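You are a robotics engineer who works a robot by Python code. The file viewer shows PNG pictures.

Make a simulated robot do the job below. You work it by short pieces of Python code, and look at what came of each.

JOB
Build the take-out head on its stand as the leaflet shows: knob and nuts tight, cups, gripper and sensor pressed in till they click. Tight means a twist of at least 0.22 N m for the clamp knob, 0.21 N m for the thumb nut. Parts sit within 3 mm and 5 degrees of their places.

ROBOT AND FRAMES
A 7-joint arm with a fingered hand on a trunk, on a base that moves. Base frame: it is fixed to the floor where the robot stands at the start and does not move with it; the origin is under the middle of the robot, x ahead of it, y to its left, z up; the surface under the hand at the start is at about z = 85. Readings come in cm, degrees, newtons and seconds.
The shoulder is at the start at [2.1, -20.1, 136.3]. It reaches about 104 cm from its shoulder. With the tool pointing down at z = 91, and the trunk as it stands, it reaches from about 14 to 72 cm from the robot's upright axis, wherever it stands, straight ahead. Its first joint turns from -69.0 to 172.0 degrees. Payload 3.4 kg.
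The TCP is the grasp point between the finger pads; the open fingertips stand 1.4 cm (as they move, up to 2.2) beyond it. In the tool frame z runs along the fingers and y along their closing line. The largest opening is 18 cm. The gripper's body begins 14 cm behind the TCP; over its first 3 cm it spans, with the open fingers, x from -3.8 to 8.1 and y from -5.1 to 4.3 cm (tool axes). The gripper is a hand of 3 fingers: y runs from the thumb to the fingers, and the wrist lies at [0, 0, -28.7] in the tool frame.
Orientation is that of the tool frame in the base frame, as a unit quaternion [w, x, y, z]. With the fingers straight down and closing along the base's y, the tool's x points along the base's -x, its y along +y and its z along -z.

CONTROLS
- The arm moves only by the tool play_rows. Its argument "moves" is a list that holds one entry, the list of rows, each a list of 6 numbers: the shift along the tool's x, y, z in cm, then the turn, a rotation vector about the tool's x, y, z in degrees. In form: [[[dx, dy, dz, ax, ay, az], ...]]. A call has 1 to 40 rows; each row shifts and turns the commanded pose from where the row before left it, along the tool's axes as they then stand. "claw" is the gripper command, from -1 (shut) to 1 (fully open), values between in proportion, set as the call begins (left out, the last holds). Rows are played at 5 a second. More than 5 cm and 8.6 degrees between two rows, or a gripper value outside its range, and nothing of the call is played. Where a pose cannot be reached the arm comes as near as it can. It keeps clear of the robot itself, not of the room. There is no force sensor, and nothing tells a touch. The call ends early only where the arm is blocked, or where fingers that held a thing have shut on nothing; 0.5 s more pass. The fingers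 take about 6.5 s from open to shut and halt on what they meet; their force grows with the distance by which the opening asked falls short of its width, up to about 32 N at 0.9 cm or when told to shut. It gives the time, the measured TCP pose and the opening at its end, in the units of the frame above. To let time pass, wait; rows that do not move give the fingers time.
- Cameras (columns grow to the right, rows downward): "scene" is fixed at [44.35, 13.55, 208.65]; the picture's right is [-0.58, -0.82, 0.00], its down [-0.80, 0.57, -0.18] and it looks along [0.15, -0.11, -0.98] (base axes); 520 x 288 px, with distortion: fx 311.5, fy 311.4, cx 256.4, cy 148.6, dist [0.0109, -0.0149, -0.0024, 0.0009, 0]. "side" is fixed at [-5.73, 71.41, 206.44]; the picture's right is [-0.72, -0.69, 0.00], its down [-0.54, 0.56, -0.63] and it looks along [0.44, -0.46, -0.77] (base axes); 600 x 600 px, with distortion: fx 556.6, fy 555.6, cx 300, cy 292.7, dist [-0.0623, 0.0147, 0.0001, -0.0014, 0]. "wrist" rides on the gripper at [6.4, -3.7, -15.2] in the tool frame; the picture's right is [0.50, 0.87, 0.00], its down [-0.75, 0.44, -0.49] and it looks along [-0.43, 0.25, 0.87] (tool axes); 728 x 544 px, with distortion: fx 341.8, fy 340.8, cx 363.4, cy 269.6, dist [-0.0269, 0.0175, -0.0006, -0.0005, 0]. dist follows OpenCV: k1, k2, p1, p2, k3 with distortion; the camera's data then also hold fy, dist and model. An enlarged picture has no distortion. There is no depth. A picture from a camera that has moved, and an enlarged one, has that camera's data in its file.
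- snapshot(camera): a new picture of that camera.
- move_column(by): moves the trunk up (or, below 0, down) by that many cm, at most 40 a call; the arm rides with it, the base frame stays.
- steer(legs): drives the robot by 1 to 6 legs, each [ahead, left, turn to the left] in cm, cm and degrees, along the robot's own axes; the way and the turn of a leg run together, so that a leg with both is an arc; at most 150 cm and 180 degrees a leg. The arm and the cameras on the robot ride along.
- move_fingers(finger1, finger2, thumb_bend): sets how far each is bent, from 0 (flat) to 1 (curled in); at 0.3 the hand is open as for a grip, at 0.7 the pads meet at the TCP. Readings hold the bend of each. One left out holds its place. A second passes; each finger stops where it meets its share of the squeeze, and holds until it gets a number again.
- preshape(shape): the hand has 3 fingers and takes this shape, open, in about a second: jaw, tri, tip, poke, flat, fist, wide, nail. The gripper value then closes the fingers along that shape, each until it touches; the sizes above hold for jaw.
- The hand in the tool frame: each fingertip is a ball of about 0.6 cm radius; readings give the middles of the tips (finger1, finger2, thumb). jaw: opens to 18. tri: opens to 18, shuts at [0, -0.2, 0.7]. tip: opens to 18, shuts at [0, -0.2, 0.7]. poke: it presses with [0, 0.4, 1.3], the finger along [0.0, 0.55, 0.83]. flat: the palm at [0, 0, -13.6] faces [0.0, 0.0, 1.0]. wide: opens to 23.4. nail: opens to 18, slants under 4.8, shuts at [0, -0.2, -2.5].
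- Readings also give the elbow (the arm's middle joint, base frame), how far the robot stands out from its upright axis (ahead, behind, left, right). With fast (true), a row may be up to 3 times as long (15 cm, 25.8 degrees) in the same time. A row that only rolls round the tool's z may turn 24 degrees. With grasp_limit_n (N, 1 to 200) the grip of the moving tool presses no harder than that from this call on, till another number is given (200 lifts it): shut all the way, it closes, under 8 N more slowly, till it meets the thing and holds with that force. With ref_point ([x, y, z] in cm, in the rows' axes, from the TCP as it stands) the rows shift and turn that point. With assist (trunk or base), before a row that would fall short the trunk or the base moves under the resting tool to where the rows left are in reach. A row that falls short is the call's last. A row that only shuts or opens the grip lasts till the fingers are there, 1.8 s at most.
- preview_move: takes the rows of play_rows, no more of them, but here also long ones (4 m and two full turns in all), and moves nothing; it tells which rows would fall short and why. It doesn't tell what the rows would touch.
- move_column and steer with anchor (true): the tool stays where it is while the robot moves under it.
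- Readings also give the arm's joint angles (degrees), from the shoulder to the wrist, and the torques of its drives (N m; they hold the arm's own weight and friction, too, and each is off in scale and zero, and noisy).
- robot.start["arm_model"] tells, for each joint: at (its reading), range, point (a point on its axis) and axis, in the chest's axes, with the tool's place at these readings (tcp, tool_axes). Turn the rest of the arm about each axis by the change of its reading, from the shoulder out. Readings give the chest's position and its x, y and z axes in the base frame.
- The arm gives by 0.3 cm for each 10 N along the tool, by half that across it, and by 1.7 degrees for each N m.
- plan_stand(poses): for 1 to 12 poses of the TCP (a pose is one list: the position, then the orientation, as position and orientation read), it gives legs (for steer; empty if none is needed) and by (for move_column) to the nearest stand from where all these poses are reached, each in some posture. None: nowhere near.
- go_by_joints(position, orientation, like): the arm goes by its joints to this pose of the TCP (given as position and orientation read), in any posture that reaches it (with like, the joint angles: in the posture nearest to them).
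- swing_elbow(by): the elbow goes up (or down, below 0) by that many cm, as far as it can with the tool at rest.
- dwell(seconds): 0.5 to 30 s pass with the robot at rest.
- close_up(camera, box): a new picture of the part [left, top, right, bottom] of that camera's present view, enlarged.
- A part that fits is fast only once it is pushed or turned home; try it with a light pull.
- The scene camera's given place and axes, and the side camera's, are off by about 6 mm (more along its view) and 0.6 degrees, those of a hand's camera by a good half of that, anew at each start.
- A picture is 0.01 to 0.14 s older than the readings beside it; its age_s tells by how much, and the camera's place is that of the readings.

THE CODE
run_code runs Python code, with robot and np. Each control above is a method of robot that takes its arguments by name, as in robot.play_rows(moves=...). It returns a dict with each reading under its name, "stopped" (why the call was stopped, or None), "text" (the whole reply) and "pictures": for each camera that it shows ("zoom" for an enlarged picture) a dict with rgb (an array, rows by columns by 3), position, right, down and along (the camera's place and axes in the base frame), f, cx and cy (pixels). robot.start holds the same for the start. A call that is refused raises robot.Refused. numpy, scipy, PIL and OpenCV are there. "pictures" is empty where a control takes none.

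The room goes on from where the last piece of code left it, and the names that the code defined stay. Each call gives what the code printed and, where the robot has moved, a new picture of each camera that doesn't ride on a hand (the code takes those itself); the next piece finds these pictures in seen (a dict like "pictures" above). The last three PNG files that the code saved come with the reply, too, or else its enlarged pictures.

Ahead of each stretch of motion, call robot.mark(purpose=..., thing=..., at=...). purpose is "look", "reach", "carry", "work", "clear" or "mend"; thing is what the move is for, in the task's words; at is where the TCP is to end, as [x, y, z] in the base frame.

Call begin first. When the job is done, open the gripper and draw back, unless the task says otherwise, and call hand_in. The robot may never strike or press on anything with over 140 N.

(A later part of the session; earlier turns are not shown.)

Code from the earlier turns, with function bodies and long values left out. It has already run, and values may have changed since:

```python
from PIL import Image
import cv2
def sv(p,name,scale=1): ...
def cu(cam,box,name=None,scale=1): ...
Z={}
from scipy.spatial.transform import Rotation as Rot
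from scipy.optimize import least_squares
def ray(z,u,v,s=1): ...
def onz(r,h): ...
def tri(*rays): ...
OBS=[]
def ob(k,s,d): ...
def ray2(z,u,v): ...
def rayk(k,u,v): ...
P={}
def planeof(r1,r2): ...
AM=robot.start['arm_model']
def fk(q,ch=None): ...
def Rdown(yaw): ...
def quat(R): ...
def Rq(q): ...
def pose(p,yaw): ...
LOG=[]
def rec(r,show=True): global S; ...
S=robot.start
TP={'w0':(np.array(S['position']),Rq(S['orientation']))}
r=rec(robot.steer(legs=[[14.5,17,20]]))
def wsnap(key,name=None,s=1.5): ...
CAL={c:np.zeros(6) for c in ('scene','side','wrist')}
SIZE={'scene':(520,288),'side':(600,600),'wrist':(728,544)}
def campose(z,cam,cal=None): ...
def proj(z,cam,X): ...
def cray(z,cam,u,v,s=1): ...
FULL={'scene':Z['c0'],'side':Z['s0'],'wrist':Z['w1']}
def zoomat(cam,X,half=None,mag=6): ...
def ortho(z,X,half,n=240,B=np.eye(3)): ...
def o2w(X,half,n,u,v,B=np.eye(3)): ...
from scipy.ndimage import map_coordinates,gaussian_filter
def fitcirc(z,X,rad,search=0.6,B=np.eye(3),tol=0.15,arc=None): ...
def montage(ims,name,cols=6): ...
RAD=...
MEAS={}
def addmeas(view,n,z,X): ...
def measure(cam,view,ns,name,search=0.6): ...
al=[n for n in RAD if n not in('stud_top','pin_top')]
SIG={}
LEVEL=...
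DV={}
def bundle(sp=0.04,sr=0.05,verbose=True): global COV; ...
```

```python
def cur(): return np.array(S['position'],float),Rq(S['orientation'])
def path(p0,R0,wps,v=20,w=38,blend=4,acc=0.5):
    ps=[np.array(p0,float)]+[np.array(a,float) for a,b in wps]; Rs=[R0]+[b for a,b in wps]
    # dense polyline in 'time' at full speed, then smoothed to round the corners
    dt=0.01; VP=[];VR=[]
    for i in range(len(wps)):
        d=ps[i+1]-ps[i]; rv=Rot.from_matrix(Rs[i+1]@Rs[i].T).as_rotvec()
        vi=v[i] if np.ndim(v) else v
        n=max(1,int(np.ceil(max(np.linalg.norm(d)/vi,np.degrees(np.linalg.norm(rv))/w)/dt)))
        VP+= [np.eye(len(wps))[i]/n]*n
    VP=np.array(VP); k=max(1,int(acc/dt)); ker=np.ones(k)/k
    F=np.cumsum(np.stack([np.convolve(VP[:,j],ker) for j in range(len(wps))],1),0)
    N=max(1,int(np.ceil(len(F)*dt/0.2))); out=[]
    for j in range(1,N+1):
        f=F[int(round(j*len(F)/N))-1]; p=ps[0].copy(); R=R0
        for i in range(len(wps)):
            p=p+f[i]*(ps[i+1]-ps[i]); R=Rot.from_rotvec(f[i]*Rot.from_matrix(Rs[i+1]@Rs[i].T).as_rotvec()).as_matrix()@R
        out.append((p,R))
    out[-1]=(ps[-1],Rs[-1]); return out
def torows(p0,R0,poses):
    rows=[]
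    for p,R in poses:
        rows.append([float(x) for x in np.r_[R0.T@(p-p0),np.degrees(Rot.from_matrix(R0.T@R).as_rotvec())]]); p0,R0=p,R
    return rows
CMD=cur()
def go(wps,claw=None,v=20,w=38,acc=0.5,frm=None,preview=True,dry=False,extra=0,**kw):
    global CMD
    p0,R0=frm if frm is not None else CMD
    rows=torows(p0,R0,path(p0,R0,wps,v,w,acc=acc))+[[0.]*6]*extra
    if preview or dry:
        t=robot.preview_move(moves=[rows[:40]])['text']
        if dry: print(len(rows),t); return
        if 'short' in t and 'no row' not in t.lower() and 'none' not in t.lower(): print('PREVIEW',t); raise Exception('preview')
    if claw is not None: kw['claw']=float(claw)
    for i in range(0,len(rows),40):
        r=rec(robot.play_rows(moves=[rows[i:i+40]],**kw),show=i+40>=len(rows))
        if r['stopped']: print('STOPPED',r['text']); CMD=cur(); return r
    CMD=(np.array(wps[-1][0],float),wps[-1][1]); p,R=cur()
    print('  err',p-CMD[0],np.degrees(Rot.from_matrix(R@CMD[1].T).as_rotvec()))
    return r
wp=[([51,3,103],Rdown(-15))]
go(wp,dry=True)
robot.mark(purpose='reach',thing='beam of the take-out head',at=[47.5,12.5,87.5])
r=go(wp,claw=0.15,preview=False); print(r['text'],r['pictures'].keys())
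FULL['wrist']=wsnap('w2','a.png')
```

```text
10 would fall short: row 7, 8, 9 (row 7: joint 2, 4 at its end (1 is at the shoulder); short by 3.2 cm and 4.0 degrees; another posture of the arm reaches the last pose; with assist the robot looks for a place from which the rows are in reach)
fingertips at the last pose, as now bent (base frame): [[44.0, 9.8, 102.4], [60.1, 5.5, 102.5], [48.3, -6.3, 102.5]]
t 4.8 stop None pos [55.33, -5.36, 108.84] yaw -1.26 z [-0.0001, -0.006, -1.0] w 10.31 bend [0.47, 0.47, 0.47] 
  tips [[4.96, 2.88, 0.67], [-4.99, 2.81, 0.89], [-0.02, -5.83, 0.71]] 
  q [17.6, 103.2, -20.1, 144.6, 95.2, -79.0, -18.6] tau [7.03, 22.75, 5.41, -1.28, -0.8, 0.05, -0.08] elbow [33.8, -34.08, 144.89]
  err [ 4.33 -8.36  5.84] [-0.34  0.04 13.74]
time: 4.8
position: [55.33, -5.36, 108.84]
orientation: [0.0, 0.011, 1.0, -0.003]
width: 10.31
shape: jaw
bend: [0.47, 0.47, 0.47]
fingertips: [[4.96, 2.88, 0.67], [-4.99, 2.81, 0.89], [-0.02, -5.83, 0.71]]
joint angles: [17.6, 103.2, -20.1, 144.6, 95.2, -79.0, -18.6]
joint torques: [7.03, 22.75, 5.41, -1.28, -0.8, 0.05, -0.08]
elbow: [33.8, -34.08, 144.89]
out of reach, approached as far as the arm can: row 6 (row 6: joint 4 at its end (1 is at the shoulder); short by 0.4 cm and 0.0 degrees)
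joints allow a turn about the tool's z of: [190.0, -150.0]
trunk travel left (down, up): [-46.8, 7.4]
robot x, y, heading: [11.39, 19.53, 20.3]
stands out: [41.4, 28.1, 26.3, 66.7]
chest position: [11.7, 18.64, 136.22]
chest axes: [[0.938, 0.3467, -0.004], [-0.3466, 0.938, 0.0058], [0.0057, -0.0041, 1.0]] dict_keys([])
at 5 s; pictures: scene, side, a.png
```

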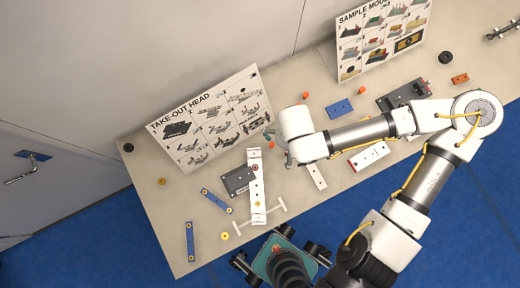

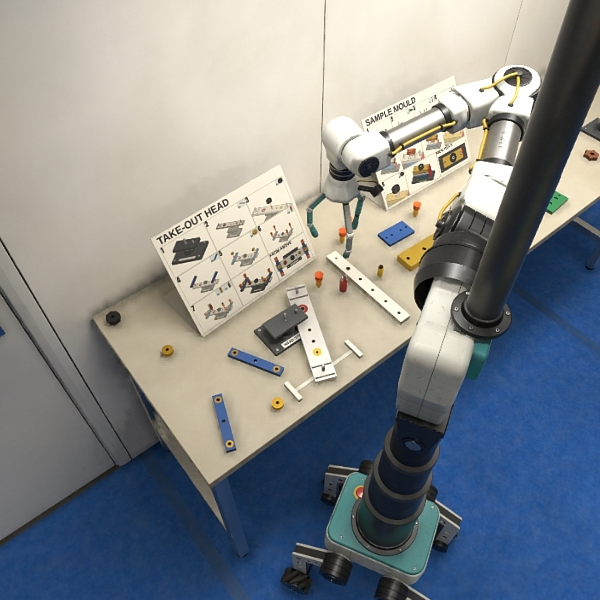

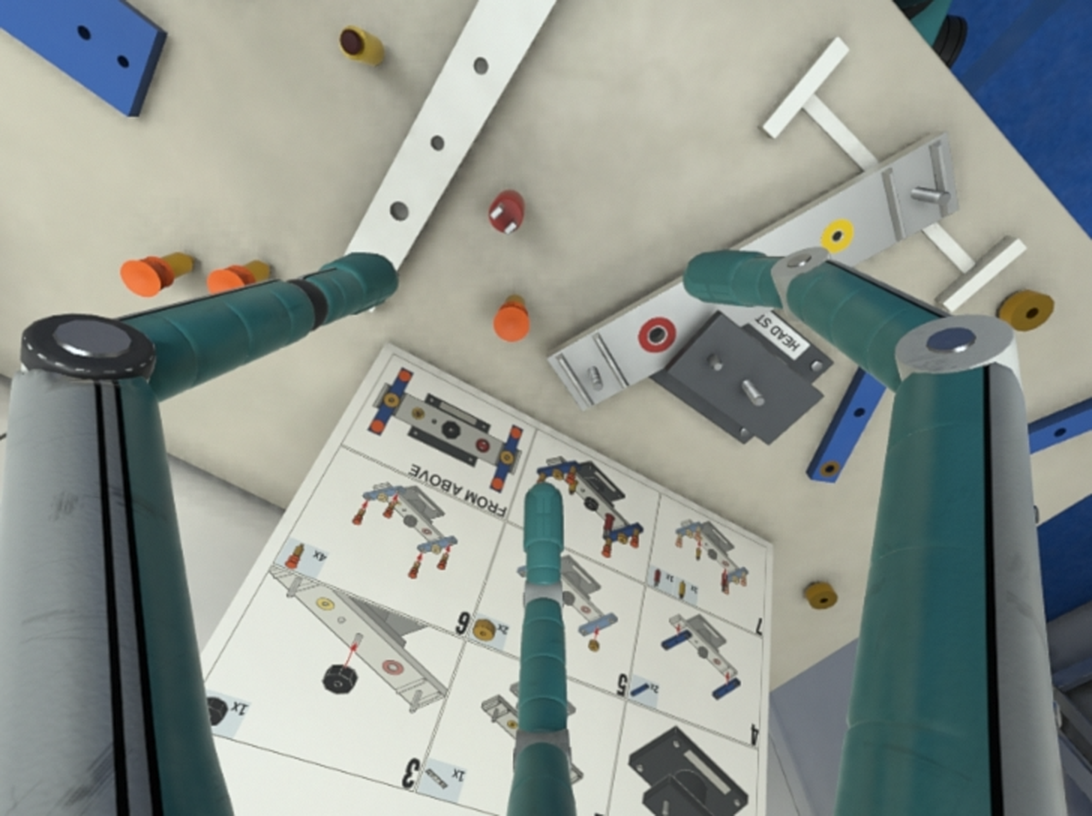

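```python
q=np.array(S['joint angles'])
p,R,J=fk(q); Cp=np.array(S['chest position']);CR=np.array(S['chest axes']).T
print(Cp+CR@p,S['position'])
for q4 in (2,10,20,30,45,60,90,120,135,144):
    qq=q.copy();qq[3]=q4;p,R,J=fk(qq);print(q4,round(np.linalg.norm(J[5]-J[1]),1))
RAD.update(red=1.42,yel=1.13,hc=.48,hp=.47,armc=.48,brmc=.48,r1=.35,r2=.65,r3=.45,r4=.45,r5=.45,r6=.45,cup1=1.25,cup2=1.25,cup3=1.25,cup4=1.25,m2=.38)
NB={}
def planeB(n):
    n=np.array(n)/np.linalg.norm(n); x=np.cross([0,1,0],n);x/=np.linalg.norm(x); return np.array([x,np.cross(n,x),n]).T
def beamplane():
    A=np.array([P[n] for n in('b1','b2','b3','b4')]);n=np.linalg.svd(A-A.mean(0))[2][2];return n*np.sign(n[2])
for n in('red','yel','hc','hp'): NB[n]=planeB(beamplane())
def measure(cam,view,ns,name,search=0.5):
    ims=[]
    for n in ns:
        z=zoomat(cam,P[n],half=RAD[n]*1.5+search+.3)
        if z is None: continue
        X,r,e,vis=fitcirc(z,P[n],RAD[n],search,B=NB.get(n,np.eye(3))); 
        if e<0.008 and abs(r/RAD[n]-1)<.15: addmeas(view,n,z,X); SIG.pop((view,n),None)
        else: print('rejected',view,n,r,e)
        ims.append(('%s r%.3f e%.3f'%(n,r,e),vis))
    if name: montage(ims,name)
    return ims
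ims=measure('wrist','w2',['r2','r3','r4','cup1','cup3','m1','m2','red','yel','armd','armc','brmc','nut1','nut2'],None)
ims+=measure('side','s',['yel','hc','hp','stud_top','pin_top'],None,.2)+measure('scene','c',['yel','hc','hp','stud_top','pin_top'],None,.2)
montage(ims,'a.png')
bundle(verbose=['red','yel','hc','hp','stud_top','pin_top','armc','cup1'])
z=Z['w2'];p,R=cur();print(np.round(R.T@(z['position']-p),3).tolist(),z['position'].tolist(),z['right'].tolist())
```

```text
[ 54.95  -4.83 109.09] [55.33, -5.36, 108.84]
2 74.5
10 75.2
20 75.5
30 75.2
45 73.7
60 71.0
90 61.9
120 48.6
135 40.7
144 35.6
scene [0.244, -0.18, -0.435, 0.193, -0.374, -0.41] +- [0.21 0.23 0.36 0.1  0.08 0.1 ]
side [-0.065, 0.05, -0.886, -0.037, -0.113, 0.39] +- [0.23 0.25 0.37 0.05 0.08 0.08]
wrist [0.339, 0.078, 0.385, -0.144, -0.168, 0.251] +- [0.15 0.19 0.3  0.06 0.07 0.09]
w0 [-0.002, 0.015, 0.003, -0.021, -0.009, 0.009]
w1 [0.01, 0.0, -0.04, 0.006, -0.005, 0.037]
w2 [-0.001, -0.014, 0.04, 0.011, 0.009, -0.041]
rms 0.38007588570387796 [(('c', 'tp3'), np.float64(0.9)), (('c', 'tp1'), np.float64(0.9)), (('s', 'red'), np.float64(0.9)), (('c', 'r1'), np.float64(0.8)), (('w0', 'm4'), np.float64(0.7)), (('c', 'm1'), np.float64(0.7))]
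red [57.56  5.49 87.7 ] [0.15 0.15 0.33]
yel [45.56 12.65 86.93] [0.15 0.15 0.33]
hc [51.56  9.06 87.28] [0.15 0.15 0.33]
hp [48.48 10.91 87.1 ] [0.15 0.15 0.33]
stud_top [57.02 12.61 92.72] [0.15 0.15 0.33]
pin_top [56.54  9.05 91.51] [0.15 0.15 0.33]
armc [55.44 25.14 86.3 ] [0.15 0.15 0.33]
cup1 [61.01 -4.8  90.49] [0.15 0.15 0.32]
[6.438, -3.844, -15.178] [48.81, -8.97, 124.04] [-0.4802, 0.8772, -0.0044]
at 5 s; pictures: a.png
```

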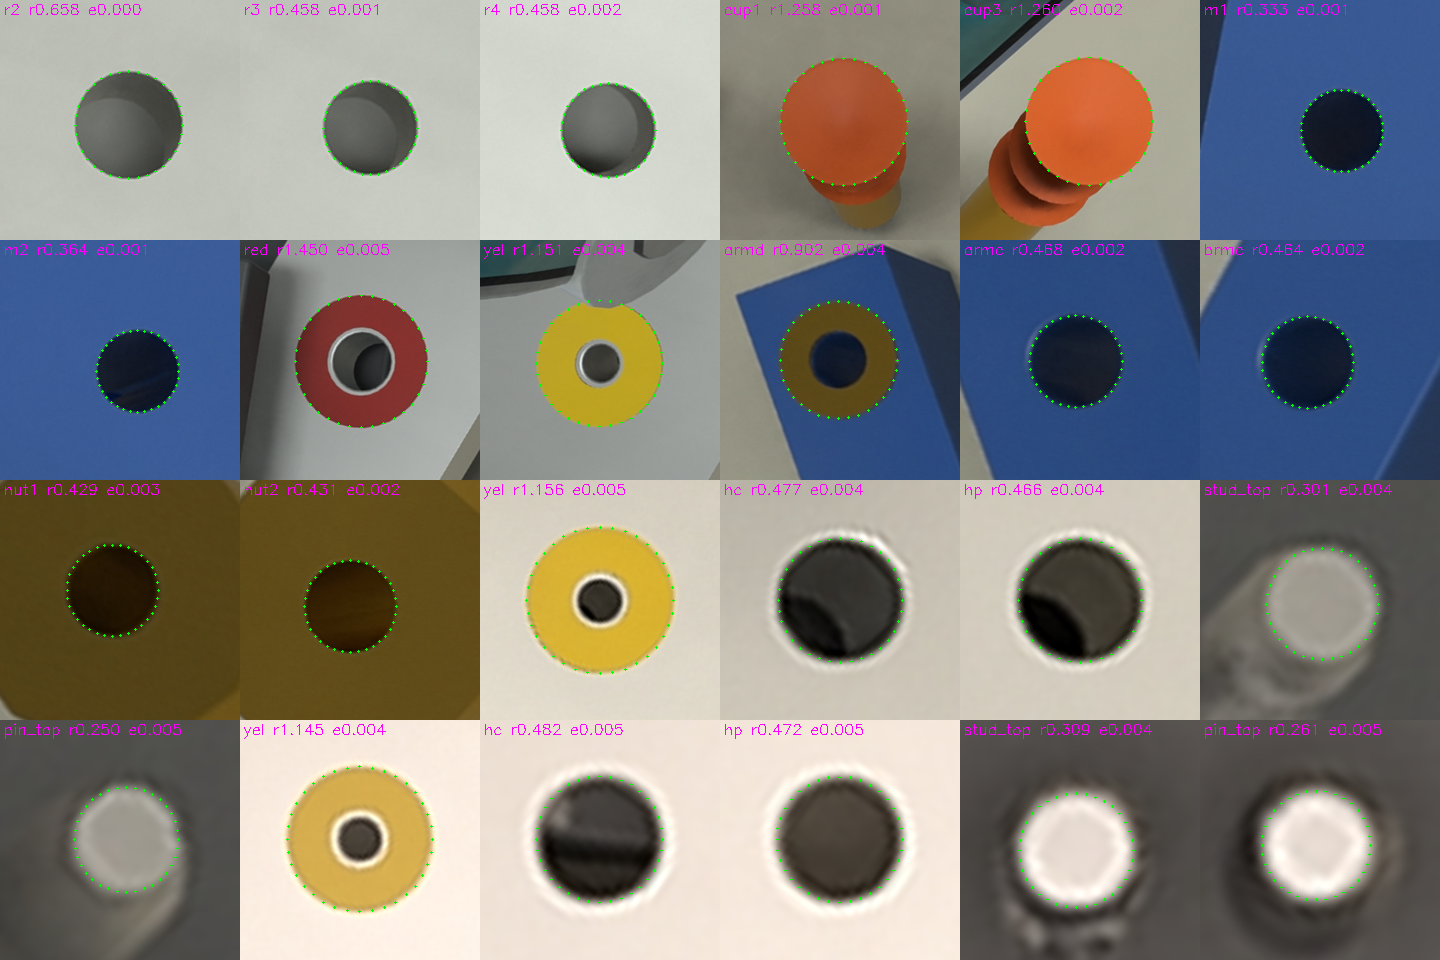

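```python
RNG=np.array(AM['range'])
def chest(b,dz=0):
    Rb=Rot.from_euler('z',b[2],degrees=True).as_matrix(); return np.array([b[0],b[1],0])+Rb@[0.0,-0.9,136.22+dz],Rb
def ik(p,R,b,q0,dz=0):
    Cp,CR=chest(b,dz); pc=CR.T@(np.array(p)-Cp); Rc=CR.T@R
    def f(q):
        a,B,_=fk(q); m=np.minimum(q-RNG[:,0],RNG[:,1]-q)[:6]
        return np.r_[a-pc,30*Rot.from_matrix(B@Rc.T).as_rotvec(),0.001*(q-q0)[:6],0.01*np.maximum(0,15-m)]
    lo=RNG[:,0].copy();hi=RNG[:,1].copy();lo[6]=-720;hi[6]=720
    s=least_squares(f,np.clip(q0,lo+.1,hi-.1),bounds=(lo,hi)); J=fk(s.x)[2]@CR.T+Cp
    return s.x,np.linalg.norm(s.fun[:6]),J
q0=np.array(S['joint angles'])
def test(b,L,dz=0):
    print('stand',b)
    for n,p,y in L:
        q,e,J=ik(p,Rdown(y) if np.isscalar(y) else y,b,q0,dz); print('  ',n,np.round(q),round(e,2),'elbow',np.round(J[3]))
LA=[('beam',(47.5,12.5,87.5),-31),('out',(43,11,88.5),-31),('up',(44,11,96),-20),('place',(57.5,7.6,91.5),81),('cup4',(58.7,-47.9,88),0),('cup3',(70,-28,88),0),('cup1',(61,-5,88),0),('sens',(51,-20,96),0),('h1',(49.4,1.2,98),0),('h2',(64.7,24,97),0),('h3',(52.7,25.6,97),0)]
LB=[('knobpl',(57,12.6,95),0),('arm1',(55.4,25,86.5),0),('arm2',(48.6,42,86.5),0),('nut1',(74.4,38.7,86.5),0),('nut2',(42.8,29.8,86.5),0),('nut2up',(44,29,94),0),('L',(58.7,24.8,95),0),('R',(55.4,.4,95),0)]
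test((0.9,15.6,20.3),LA)
test((0,13,30),LA)
test((2,26,30),LB)
test((8,40,35),[('knob',(93.5,42.6,87),Rot.from_rotvec(np.radians(10)*np.array([-.135,-.99,0])).as_matrix()@Rdown(-98))])
```

```text
stand (0.9, 15.6, 20.3)
   beam [ 33.  48. -58. 124.  53. -97.  25.] 0.0 elbow [ 35. -22. 114.]
   out [  26.   49.  -55.  133.   50. -100.   28.] 0.0 elbow [ 32. -24. 113.]
   up [  42.   55.  -60.  138.   64. -101.   23.] 0.0 elbow [ 37. -25. 120.]
   place [  40.   50.  -52.  113.   61.  -97. -100.] 0.0 elbow [ 37. -23. 118.]
   cup4 [  7.  82. -29.  66.  92. -67. -92.] 0.0 elbow [ 26. -37. 130.]
   cup3 [ 36.  63. -40.  70.  71. -82. -72.] 0.0 elbow [ 34. -30. 123.]
   cup1 [ 31.  60. -45. 105.  63. -87. -35.] 0.0 elbow [ 33. -29. 120.]
   sens [  9. 102. -38. 124.  84. -60. -39.] 0.0 elbow [ 24. -38. 143.]
   h1 [ 30.  65. -39. 134.  70. -99. -13.] 0.0 elbow [ 32. -31. 122.]
   h2 [  61.   28.  -63.   88.   64. -100.  -18.] 0.0 elbow [ 45.  -7. 121.]
   h3 [-66. 147.  46. 120.  92. -49.   9.] 4.22 elbow [ 46.  -9. 148.]
stand (0, 13, 30)
   beam [ 28.  55. -53. 127.  54. -93.  31.] 0.0 elbow [ 38. -23. 116.]
   out [ 20.  55. -48. 135.  51. -97.  34.] 0.0 elbow [ 36. -25. 115.]
   up [  32.   60.  -49.  140.   64. -100.   27.] 0.0 elbow [ 39. -25. 120.]
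   place [ 33.  59. -46. 117.  64. -93. -95.] 0.0 elbow [ 39. -24. 120.]
   cup4 [  4.  98. -55.  71. 121. -48. -95.] 0.0 elbow [ 32. -36. 139.]
   cup3 [ 16.  77. -32.  77.  81. -73. -66.] 0.0 elbow [ 35. -33. 127.]
   cup1 [ 19.  71. -38. 110.  67. -80. -29.] 0.0 elbow [ 36. -31. 124.]
   sens [ 14. 113. -54. 129.  86. -46. -34.] 0.0 elbow [ 29. -36. 149.]
   h1 [ 18.  77. -31. 137.  72. -90.  -7.] 0.0 elbow [ 35. -33. 128.]
   h2 [  58.   37.  -59.   92.   65. -100.  -14.] 0.0 elbow [ 47.  -8. 121.]
   h3 [-66. 147.  42. 115.  96. -51.  12.] 0.5 elbow [ 49.  -4. 148.]
stand (2, 26, 30)
   knobpl [ 21.  74. -35. 126.  71. -88. -16.] 0.0 elbow [ 38. -19. 126.]
   arm1 [ 31.  53. -52. 117.  56. -91.  -8.] 0.0 elbow [ 41.  -9. 116.]
   arm2 [ 43.  32. -66. 111.  52. -98.   7.] 0.0 elbow [ 44.   6. 113.]
   nut1 [ 59.  25. -63.  60.  60. -86. -31.] 0.0 elbow [ 48.  13. 119.]
   nut2 [ 26.  47. -58. 131.  47. -98.   8.] 0.0 elbow [ 39.  -7. 112.]
   nut2up [  38.   53.  -60.  138.   60. -101.   13.] 0.0 elbow [ 43.  -7. 118.]
   L [-58. 136.  25. 119.  94. -43.  -0.] 0.0 elbow [ 49.   0. 149.]
   R [  8. 102. -40. 128.  80. -58. -25.] 0.0 elbow [ 34. -23. 143.]
stand (8, 40, 35)
   knob [ 60.  34. -61.  46.  57. -75.  53.] 0.0 elbow [ 57.  26. 121.]
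at 5 s; pictures: none, as the robot has not moved
```

```python
def leg(b):
    x,y,h=S['robot x, y, heading']; t=b[2]-h; a=np.radians(h+t/2); d=np.array([b[0]-x,b[1]-y])/np.sinc(t/360)
    return [float(d[0]*np.cos(a)+d[1]*np.sin(a)),float(-d[0]*np.sin(a)+d[1]*np.cos(a)),float(t)]
robot.mark(purpose='reach',thing='beam of the take-out head',at=[47.5,12.5,87.5])
r=rec(robot.steer(legs=[leg((-3.5,12.3,35))],anchor=True)); print(r['robot x, y, heading'])
CMD=cur()
FULL['wrist']=wsnap('w3')
ims=measure('wrist','w3',['r2','r3','r4','cup1','cup3','m1','m2','red','yel','armd','armc','brmc','nut1','nut2'],None)
z=Z['w3'];p,R=cur();print(np.round(R.T@(z['position']-p),3).tolist(),z['position'].tolist())
go([([48.5,9,99],Rdown(-25))],dry=True)
go([([48.5,9,99],Rdown(-25)),([47.5,12.5,87.5],Rdown(-31)),([43,11,88.5],Rdown(-31)),([44,11,96],Rdown(-20)),([57.5,7.6,95],Rdown(81))],dry=True,v=24,w=42)
```

```text
t 8.9 stop None pos [55.45, -5.14, 108.78] yaw -1.15 z [-0.0, -0.004, -1.0] w 10.31 bend [0.47, 0.47, 0.47] 
  tips [[4.96, 2.88, 0.67], [-4.99, 2.81, 0.89], [-0.02, -5.83, 0.71]] 
  q [15.6, 100.2, -18.9, 126.6, 95.6, -82.0, -20.5] tau [7.82, 24.89, 6.7, -1.34, -1.0, -0.06, -0.05] elbow [32.86, -33.66, 143.06]
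[-3.75, 11.86, 35.3]
[6.637, -3.744, -15.165] [48.74, -8.69, 123.96]
8 every row is in reach
fingertips at the last pose, as now bent (base frame): [[45.0, 13.7, 98.4], [54.1, 9.5, 98.4], [45.8, 3.7, 98.4]]
24 every row is in reach
fingertips at the last pose, as now bent (base frame): [[53.6, 3.1, 94.5], [55.2, 13.0, 94.4], [63.0, 6.7, 94.5]]
at 9 s; pictures: scene, side, 136_zoom.png, 137_zoom.png, 138_zoom.png
```

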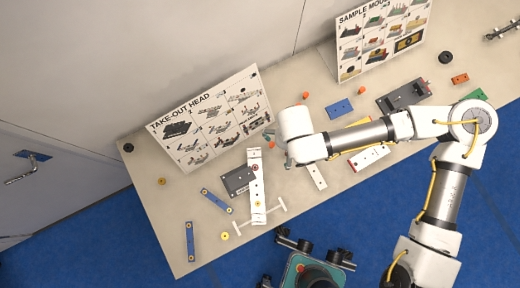

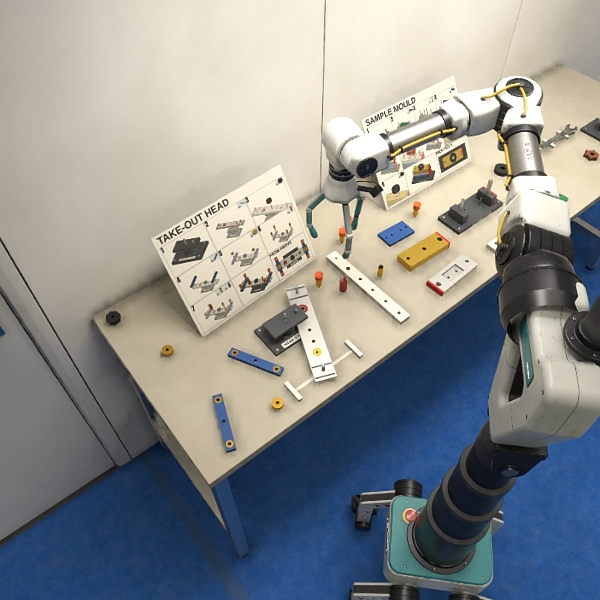

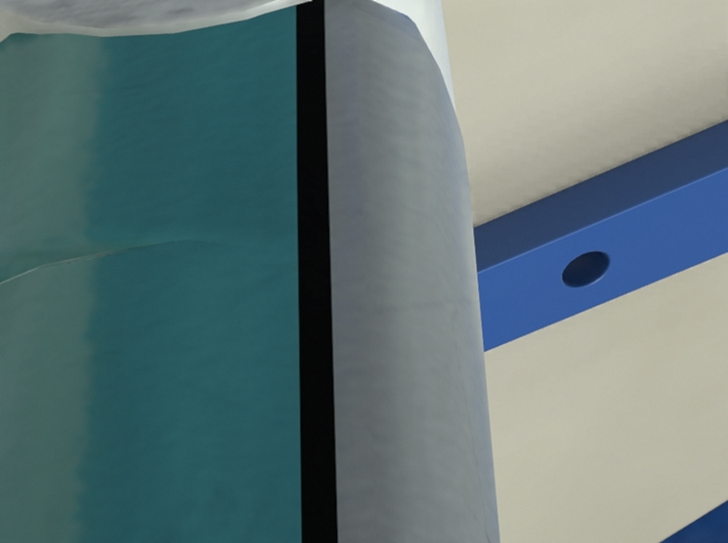

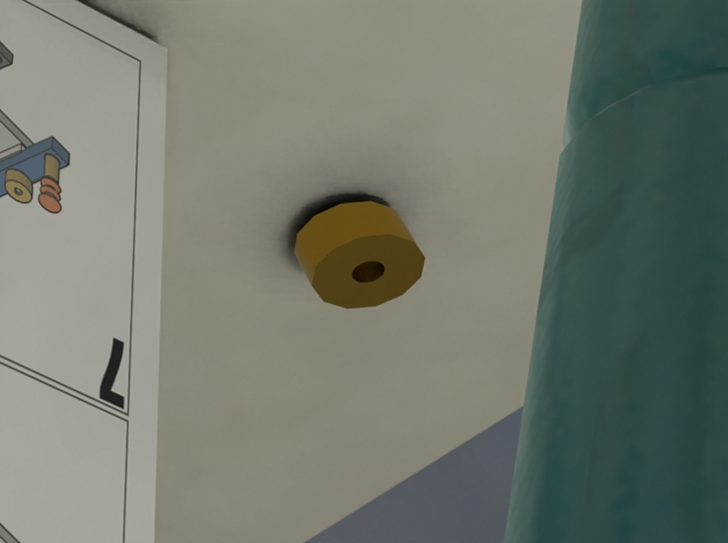

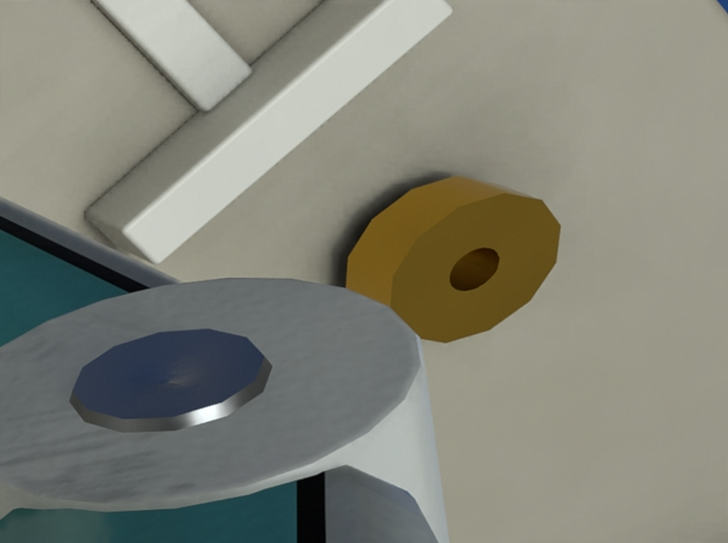

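```python
def go(wps,claw=None,v=20,w=40,acc=0.5,frm=None,preview=True,dry=False,extra=0,**kw):
    global CMD
    p0,R0=frm if frm is not None else CMD
    rows=torows(p0,R0,path(p0,R0,wps,v,w,acc=acc))+[[0.]*6]*extra
    if preview or dry:
        t=robot.preview_move(moves=[rows[:40]])['text']
        if dry: print(len(rows),t); return
        if 'every row is in reach' not in t: print('PREVIEW',t); raise Exception('preview')
    if claw is not None: kw['claw']=float(claw)
    for i in range(0,len(rows),40):
        r=rec(robot.play_rows(moves=[rows[i:i+40]],**kw),show=i+40>=len(rows))
        if r['stopped'] or 'out of reach' in r['text']: print('STOPPED',r['text']); CMD=cur(); raise Exception('stopped')
    CMD=(np.array(wps[-1][0],float),wps[-1][1]); p,R=cur()
    print('  err',p-CMD[0],np.degrees(Rot.from_matrix(R@CMD[1].T).as_rotvec()))
    return r
CM={}
def look(key,name=None):
    FULL['wrist']=z=wsnap(key,name); CM[key]=CMD; p,R=cur()
    print(key,'cam-read',np.round(R.T@(z['position']-p),3).tolist(),'cam-cmd',np.round(CMD[1].T@(z['position']-CMD[0]),3).tolist())
go([([48.0,10.3,96],Rdown(-31))],claw=0.15)
look('w4','a.png')
ims=measure('wrist','w4',['red','yel','hc','hp','stud_top','pin_top','armd','armc','arme','cup1','nut1','nut2','brm1','brmc'],'b.png',.35)
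bundle(sp=.07,verbose=['red','yel','hc','hp','stud_top','pin_top','armc','cup1'])
```

```text
t 11.7 stop None pos [47.68, 10.24, 96.15] yaw -30.85 z [-0.0025, -0.0014, -1.0] w 10.32 bend [0.47, 0.47, 0.47] 
  tips [[4.96, 2.88, 0.67], [-4.99, 2.81, 0.89], [-0.02, -5.83, 0.71]] 
  q [23.8, 61.4, -34.0, 132.4, 65.5, -102.3, 29.9] tau [12.17, 16.46, 5.52, 2.65, -0.98, -0.06, 0.04] elbow [36.99, -24.26, 119.04]
  err [-0.32 -0.06  0.15] [-0.08  0.14  0.15]
w4 cam-read [6.585, -3.713, -15.142] cam-cmd [6.797, -3.909, -15.31]
rejected w4 nut1 0.41255847137808027 0.018532321668344176
scene [0.255, -0.239, -0.46, 0.212, -0.378, -0.427] +- [0.19 0.21 0.38 0.09 0.08 0.1 ]
side [-0.068, 0.088, -0.893, -0.008, -0.119, 0.376] +- [0.23 0.24 0.39 0.05 0.07 0.08]
wrist [0.188, 0.097, 0.416, -0.116, -0.144, 0.268] +- [0.13 0.18 0.3  0.04 0.06 0.09]
w0 [-0.01, 0.028, 0.01, -0.011, -0.01, 0.005]
w1 [0.03, -0.02, -0.05, 0.004, -0.023, 0.008]
w2 [0.041, -0.01, 0.063, 0.002, -0.009, -0.074]
w3 [-0.041, 0.015, -0.005, 0.001, 0.042, 0.091]
w4 [-0.005, -0.005, -0.004, 0.001, -0.001, -0.014]
rms 0.39186881461478795 [(('c', 'tp3'), np.float64(1.0)), (('c', 'tp1'), np.float64(1.0)), (('c', 'm1'), np.float64(0.8)), (('c', 'r4'), np.float64(0.8)), (('s', 'stud_top'), np.float64(0.8)), (('c', 'r1'), np.float64(0.8))]
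red [57.65  5.42 87.63] [0.12 0.11 0.32]
yel [45.64 12.58 86.85] [0.13 0.12 0.32]
hc [51.64  9.   87.21] [0.13 0.12 0.33]
hp [48.56 10.84 87.01] [0.13 0.12 0.33]
stud_top [57.11 12.55 92.63] [0.12 0.11 0.32]
pin_top [56.63  8.99 91.43] [0.12 0.11 0.32]
armc [55.52 25.09 86.23] [0.12 0.12 0.33]
cup1 [61.1  -4.87 90.43] [0.12 0.11 0.32]
at 12 s; pictures: scene, side, a.png, b.png
```

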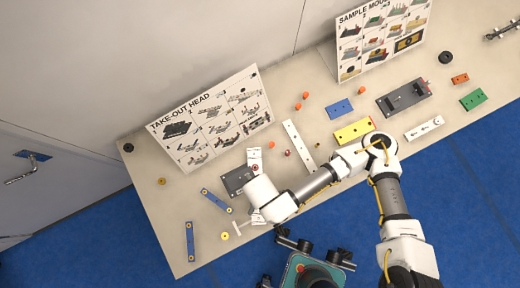

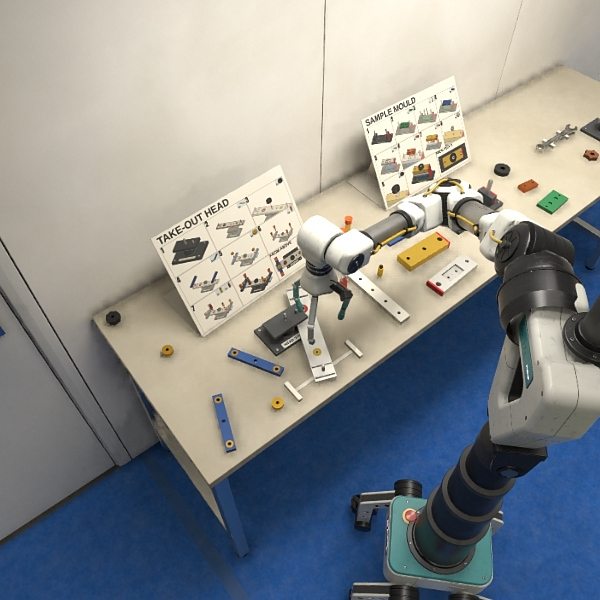

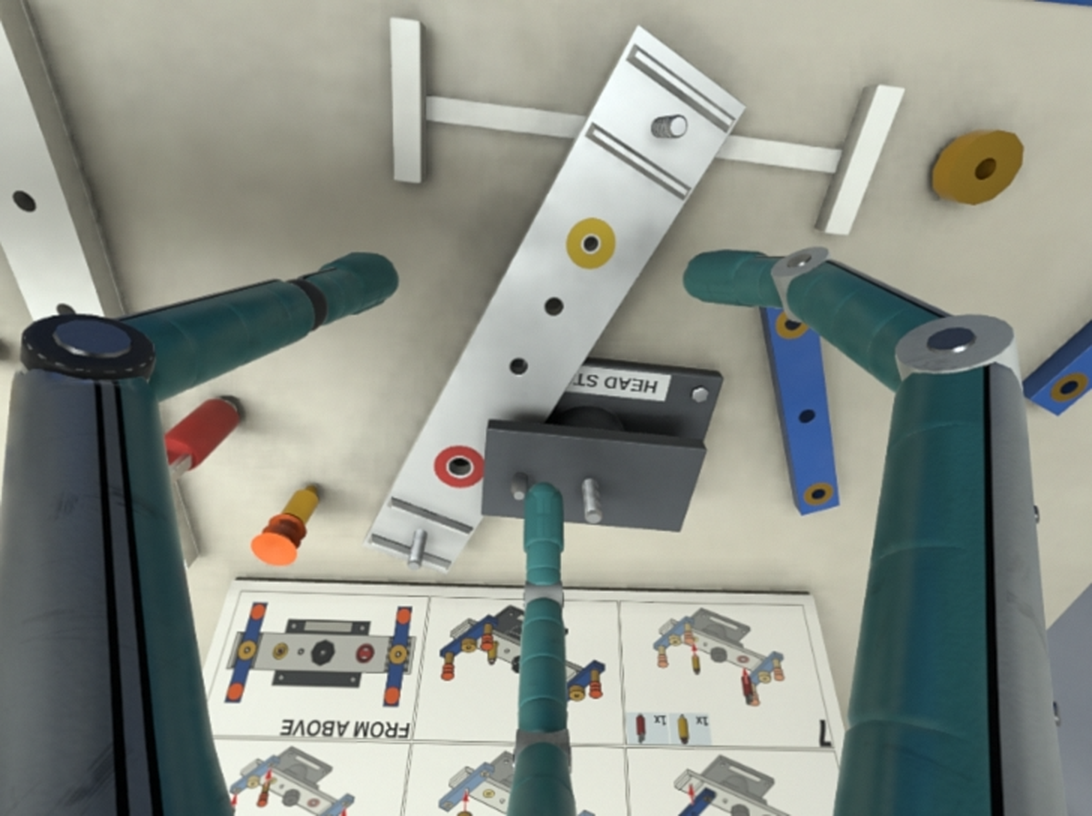

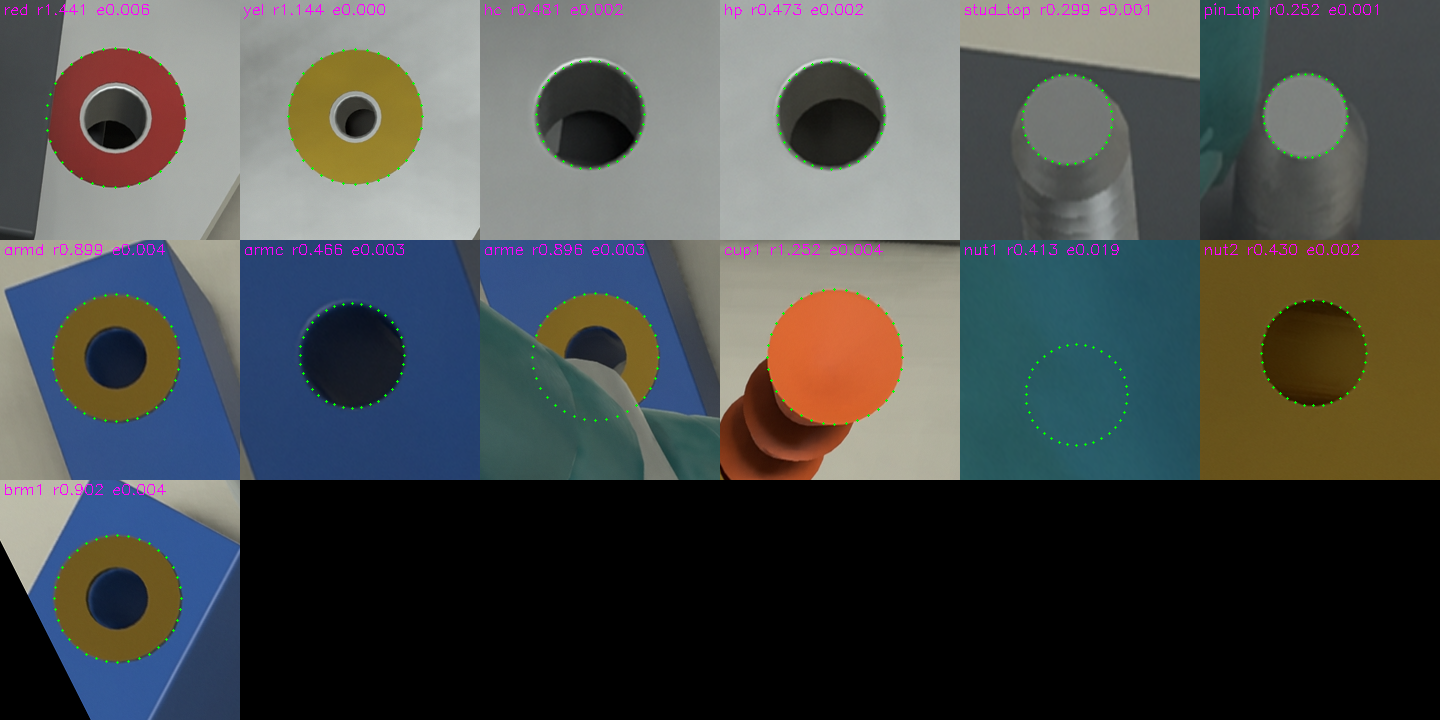

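```python
RAD.update(sA=.3,sB=.3)
for n in('sA','sB'): NB[n]=NB['red']
ims=measure('wrist','w4',['sA','sB'],None,.25)+measure('side','s',['sB'],None,.2)
p,R=cur()
def tipview(cam,half=1.8,n=360):
    p,R=cur(); out=[]
    for i,t in enumerate(S['fingertips']):
        X=p+R@np.array(t); z=zoomat(cam,X,half*1.3); o,Rc=campose(z,cam); d=(o-X)/np.linalg.norm(o-X)
        up=np.array([0,0,1.])-d*d[2]; up/=np.linalg.norm(up); B=np.array([up,np.cross(d,up),d]).T
        im=ortho(z,X,half,n,B); cv2.circle(im,(n//2,n//2),int(0.6*n/2/half),(255,255,0),1); out.append((cam+str(i),im))
    return out
montage(tipview('wrist')+tipview('side'),'a.png',3)
for n in('b1','b2','b3','b4'):
    z=zoomat('wrist',P[n],1.5); im=ortho(z,P[n],1,240,NB['red']); cv2.drawMarker(im,(120,120),(255,0,0),0,10); ims.append((n,im))
montage(ims,'b.png',4)
bundle(sp=.07,verbose=['sA','sB','hc','b1','b2','b3','b4'])
```

```text
scene [0.252, -0.227, -0.457, 0.217, -0.378, -0.426] +- [0.19 0.21 0.38 0.09 0.08 0.1 ]
side [-0.065, 0.083, -0.891, -0.011, -0.121, 0.377] +- [0.23 0.24 0.39 0.05 0.07 0.08]
wrist [0.189, 0.099, 0.419, -0.115, -0.143, 0.269] +- [0.13 0.18 0.3  0.04 0.06 0.09]
w0 [-0.01, 0.028, 0.01, -0.011, -0.01, 0.005]
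w1 [0.029, -0.019, -0.05, 0.004, -0.023, 0.008]
w2 [0.042, -0.01, 0.063, 0.001, -0.011, -0.074]
w3 [-0.04, 0.015, -0.006, 0.001, 0.041, 0.091]
w4 [-0.006, -0.005, -0.003, 0.002, 0.001, -0.014]
rms 0.42488085644772217 [(('c', 'sB'), np.float64(2.2)), (('c', 'tp3'), np.float64(1.0)), (('c', 'tp1'), np.float64(1.0)), (('s', 'stud_top'), np.float64(0.8)), (('c', 'm1'), np.float64(0.8)), (('c', 'r4'), np.float64(0.8))]
sA [62.32  2.79 90.61] [0.14 0.11 0.33]
sB [40.86 15.57 89.23] [0.14 0.13 0.32]
hc [51.65  9.   87.21] [0.13 0.12 0.33]
b1 [65.84  3.78 87.99] [0.15 0.14 0.37]
b2 [63.02 -1.03 88.19] [0.15 0.15 0.37]
b3 [37.4  14.22 86.3 ] [0.15 0.15 0.37]
b4 [40.23 18.98 86.23] [0.15 0.15 0.37]
at 12 s; pictures: a.png, b.png
```

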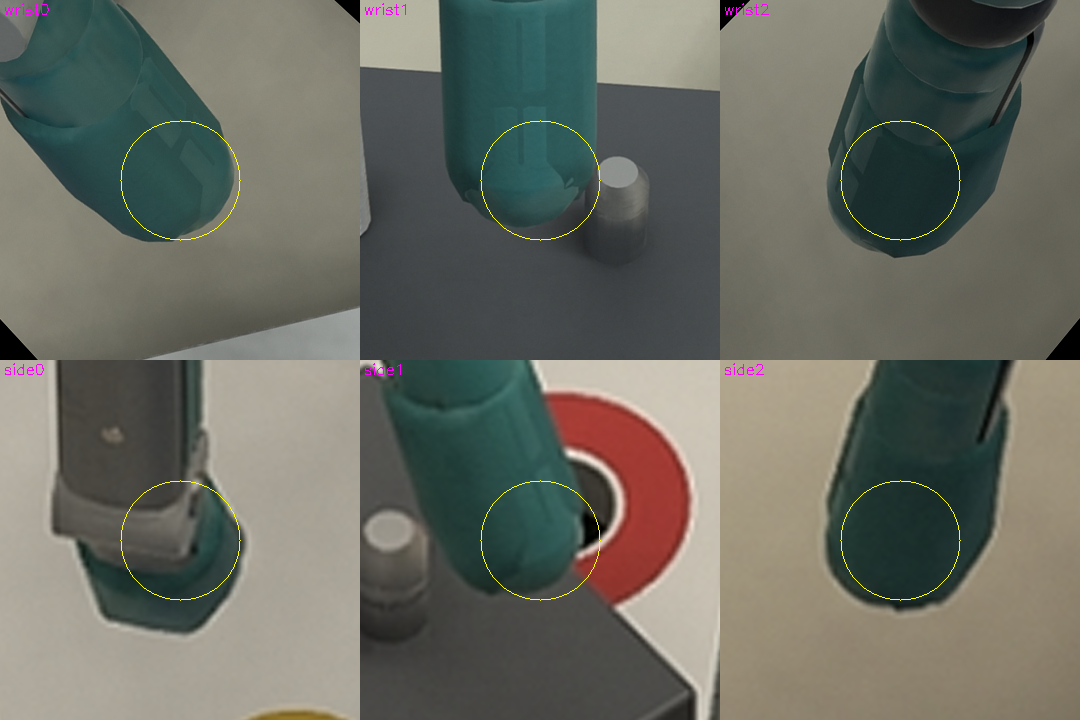

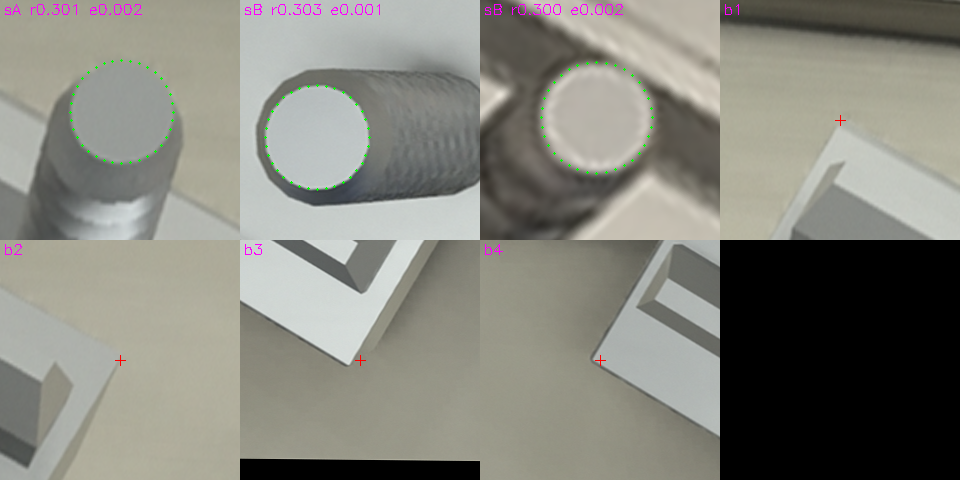

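```python
def grid(im,half,step=1,off=(0,0),sg=(-1,-1)):
    n=im.shape[0];k=n/2/half;im=im.copy();ov=im.copy()
    for ax in (0,1):
        for t in np.arange(np.ceil((off[ax]-half)/step)*step,off[ax]+half,step):
            c=int(round((n-1)/2+sg[ax]*(t-off[ax])*k))
            if ax==0: cv2.line(ov,(0,c),(n,c),(255,0,0),1); cv2.putText(im,'%g'%round(t,2),(2,c-2),0,.4,(255,255,0),1);cv2.putText(ov,'%g'%round(t,2),(2,c-2),0,.4,(255,255,0),1)
            else: cv2.line(ov,(c,0),(c,n),(255,0,0),1); cv2.putText(im,'%g'%round(t,2),(c+2,n-4),0,.4,(255,255,0),1);cv2.putText(ov,'%g'%round(t,2),(c+2,n-4),0,.4,(255,255,0),1)
    return cv2.addWeighted(im,.7,ov,.3,0)
p,R=cur(); rad=R@[-.866,.5,0]; B=np.array([[0,0,1.],-rad,np.cross([0,0,1.],-rad)]).T
X=p+rad*5+[0,0,6]; z=zoomat('side',X,11); Image.fromarray(grid(ortho(z,X,9,900,B),9,1,(6,5),(-1,1))).save('a.png')
z=dict(Z['c1'],cam='scene'); X=np.array([49,12,86.5]); Image.fromarray(grid(ortho(z,X,15,1050),15,2,X[:2])).save('b.png')
```

```text
at 12 s; pictures: a.png, b.png
```

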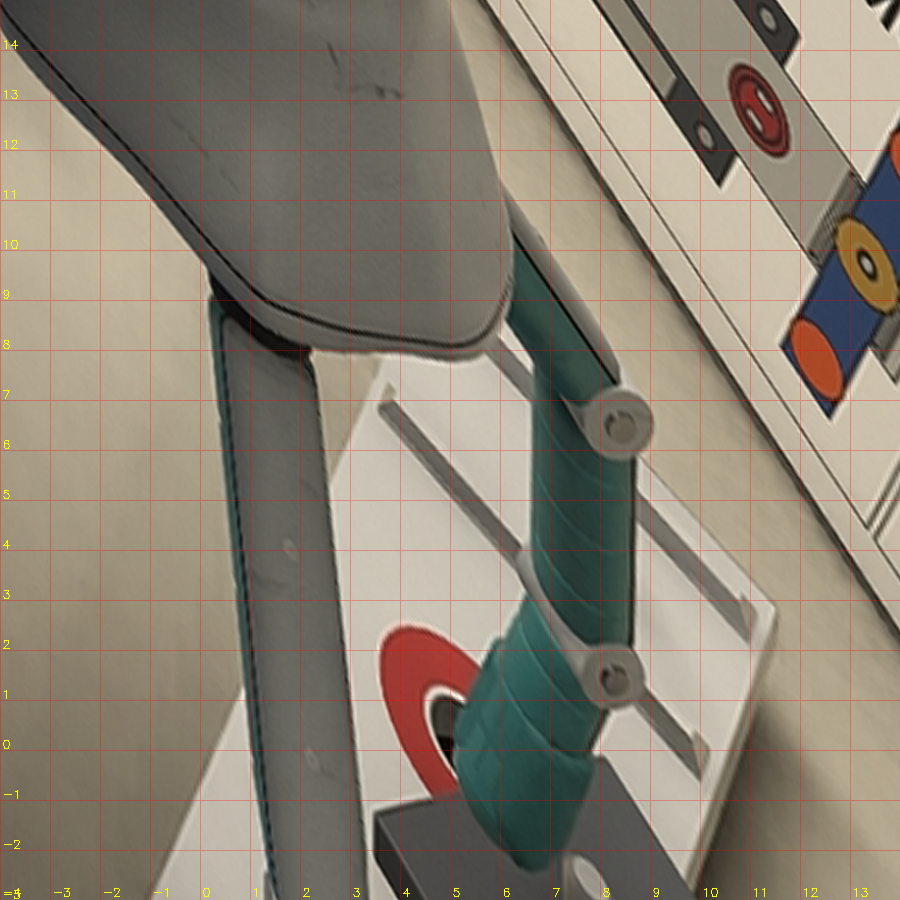

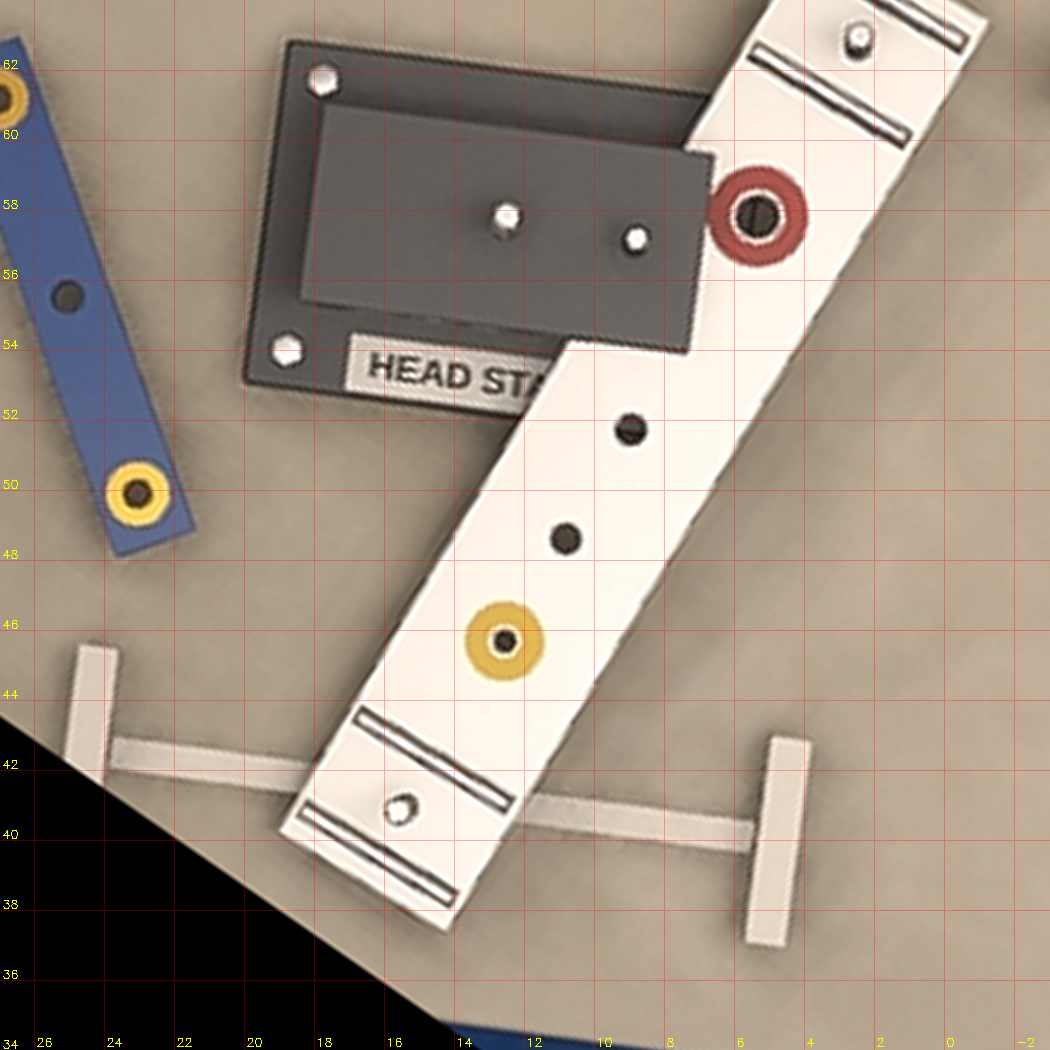

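```python
def handeye():
    ts=[];Rs=[]
    for k,(p,R) in TP.items():
        o,Rc=campose(Z[k],None,np.zeros(6)); ts.append(R.T@(o-p)); Rs.append(R.T@Rc)
    return np.mean(ts,0),Rot.from_matrix(Rs).mean().as_matrix()
def est(key):
    t,Rr=handeye(); o,Rc=campose(Z[key],None,DV.get(key,np.zeros(6))); R=Rc@Rr.T; return o-R@t,R
def unit(v): v=np.array(v,float); return v/np.linalg.norm(v)
def tiltto(n):
    a=np.cross([0,0,1.],unit(n)); return Rot.from_rotvec(unit(a)*np.arcsin(np.linalg.norm(a))).as_matrix()
ax=unit(P['sB']-P['sA']); nb=(P['sA']+P['sB'])/2-P['hc']; print('stud h',np.linalg.norm(nb),np.linalg.norm(P['sB']-P['sA'])); nb=unit(nb-ax*(nb@ax)); sd=np.cross(ax,nb)
print(ax,nb,sd)
BB=np.array([ax,-sd,nb]).T
BEAM={n:BB.T@(P[n]-P['hc']) for n in('hc','hp','yel','red','sA','sB','b1','b2','b3','b4')}; print(BEAM)
Rg=tiltto(nb)@Rdown(np.degrees(np.arctan2(sd[1],sd[0]))-150)
pg=P['hc']+3.3*ax-1.15*sd+0.32*nb; print(pg,est('w4'))
robot.mark(purpose='reach',thing='beam of the take-out head',at=pg.tolist())
go([(pg+[0,0,5],Rg),(pg+[0,0,.0],Rg)],frm=est('w4'),v=7)
look('w5','a.png')
ims=measure('wrist','w5',['red','yel','hc','hp','stud_top','pin_top','sA','cup1','r3','r4','r5'],'b.png',.35)
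bundle(sp=.07,verbose=['hc']); print(est('w5')[0]-pg)
sv(zoomat('side',pg),'c.png',1.5)
```

```text
stud h 2.717762865578647 25.019379491785187
[-0.86  0.51 -0.05] [-0.02  0.07  1.  ] [ 0.51  0.86 -0.05]
{'hc': array([0., 0., 0.]), 'hp': array([ 3.6, -0. , -0. ]), 'yel': array([ 7.  , -0.  ,  0.02]), 'red': array([-7.  ,  0.  ,  0.04]), 'sA': array([-12.52,  -0.  ,   2.72]), 'sB': array([12.5 , -0.  ,  2.72]), 'b1': array([-14.89,  -2.77,   0.1 ]), 'b2': array([-14.94,   2.8 ,   0.03]), 'b3': array([14.93,  2.8 , -0.22]), 'b4': array([14.94, -2.74, -0.03])}
[48.22  9.72 87.4 ] (array([47.71, 10.29, 96.14]), array([[-0.86,  0.51, -0.  ],
       [ 0.51,  0.86, -0.  ],
       [-0.  , -0.  , -1.  ]]))
t 14.9 stop None pos [48.5, 9.63, 87.45] yaw -91.00 z [0.0277, -0.0653, -0.9975] w 10.32 bend [0.47, 0.47, 0.47] 
  tips [[4.96, 2.88, 0.67], [-4.99, 2.81, 0.89], [-0.02, -5.83, 0.71]] 
  q [19.5, 56.7, -41.4, 124.5, 52.3, -97.8, 86.8] tau [11.58, 16.91, 5.56, 3.17, -1.02, 0.04, -0.08] elbow [35.32, -23.06, 115.49]
  err [ 0.28 -0.09  0.05] [ 0.15 -0.26 -0.12]
w5 cam-read [6.473, -3.88, -15.079] cam-cmd [6.349, -3.642, -15.117]
rejected w5 red 1.4511719494369884 0.010631898411587869
rejected w5 stud_top 0.28116039298024975 0.011072012856543386
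scene [0.33, -0.201, -0.587, 0.225, -0.36, -0.443] +- [0.16 0.19 0.34 0.09 0.07 0.1 ]
side [0.048, 0.075, -1.013, 0.003, -0.118, 0.358] +- [0.19 0.21 0.34 0.04 0.07 0.08]
wrist [0.161, 0.046, 0.288, -0.093, -0.159, 0.265] +- [0.07 0.16 0.26 0.04 0.06 0.09]
w0 [-0.013, 0.031, 0.004, -0.014, -0.01, 0.005]
w1 [0.063, -0.012, -0.059, 0.003, -0.006, -0.002]
w2 [0.041, -0.009, 0.061, -0.004, 0.0, -0.089]
w3 [-0.041, 0.016, -0.007, -0.004, 0.052, 0.076]
w4 [-0.052, 0.006, 0.013, -0.013, 0.001, -0.033]
w5 [0.018, -0.028, -0.003, 0.032, -0.038, 0.046]
rms 0.4307987105740683 [(('c', 'sB'), np.float64(2.2)), (('c', 'tp3'), np.float64(1.0)), (('c', 'tp1'), np.float64(1.0)), (('s', 'stud_top'), np.float64(0.8)), (('c', 'm1'), np.float64(0.8)), (('c', 'r1'), np.float64(0.8))]
hc [51.55  8.92 87.28] [0.06 0.06 0.31]
[ 0.18 -0.15 -0.03]
at 15 s; pictures: scene, side, a.png, b.png, c.png
```

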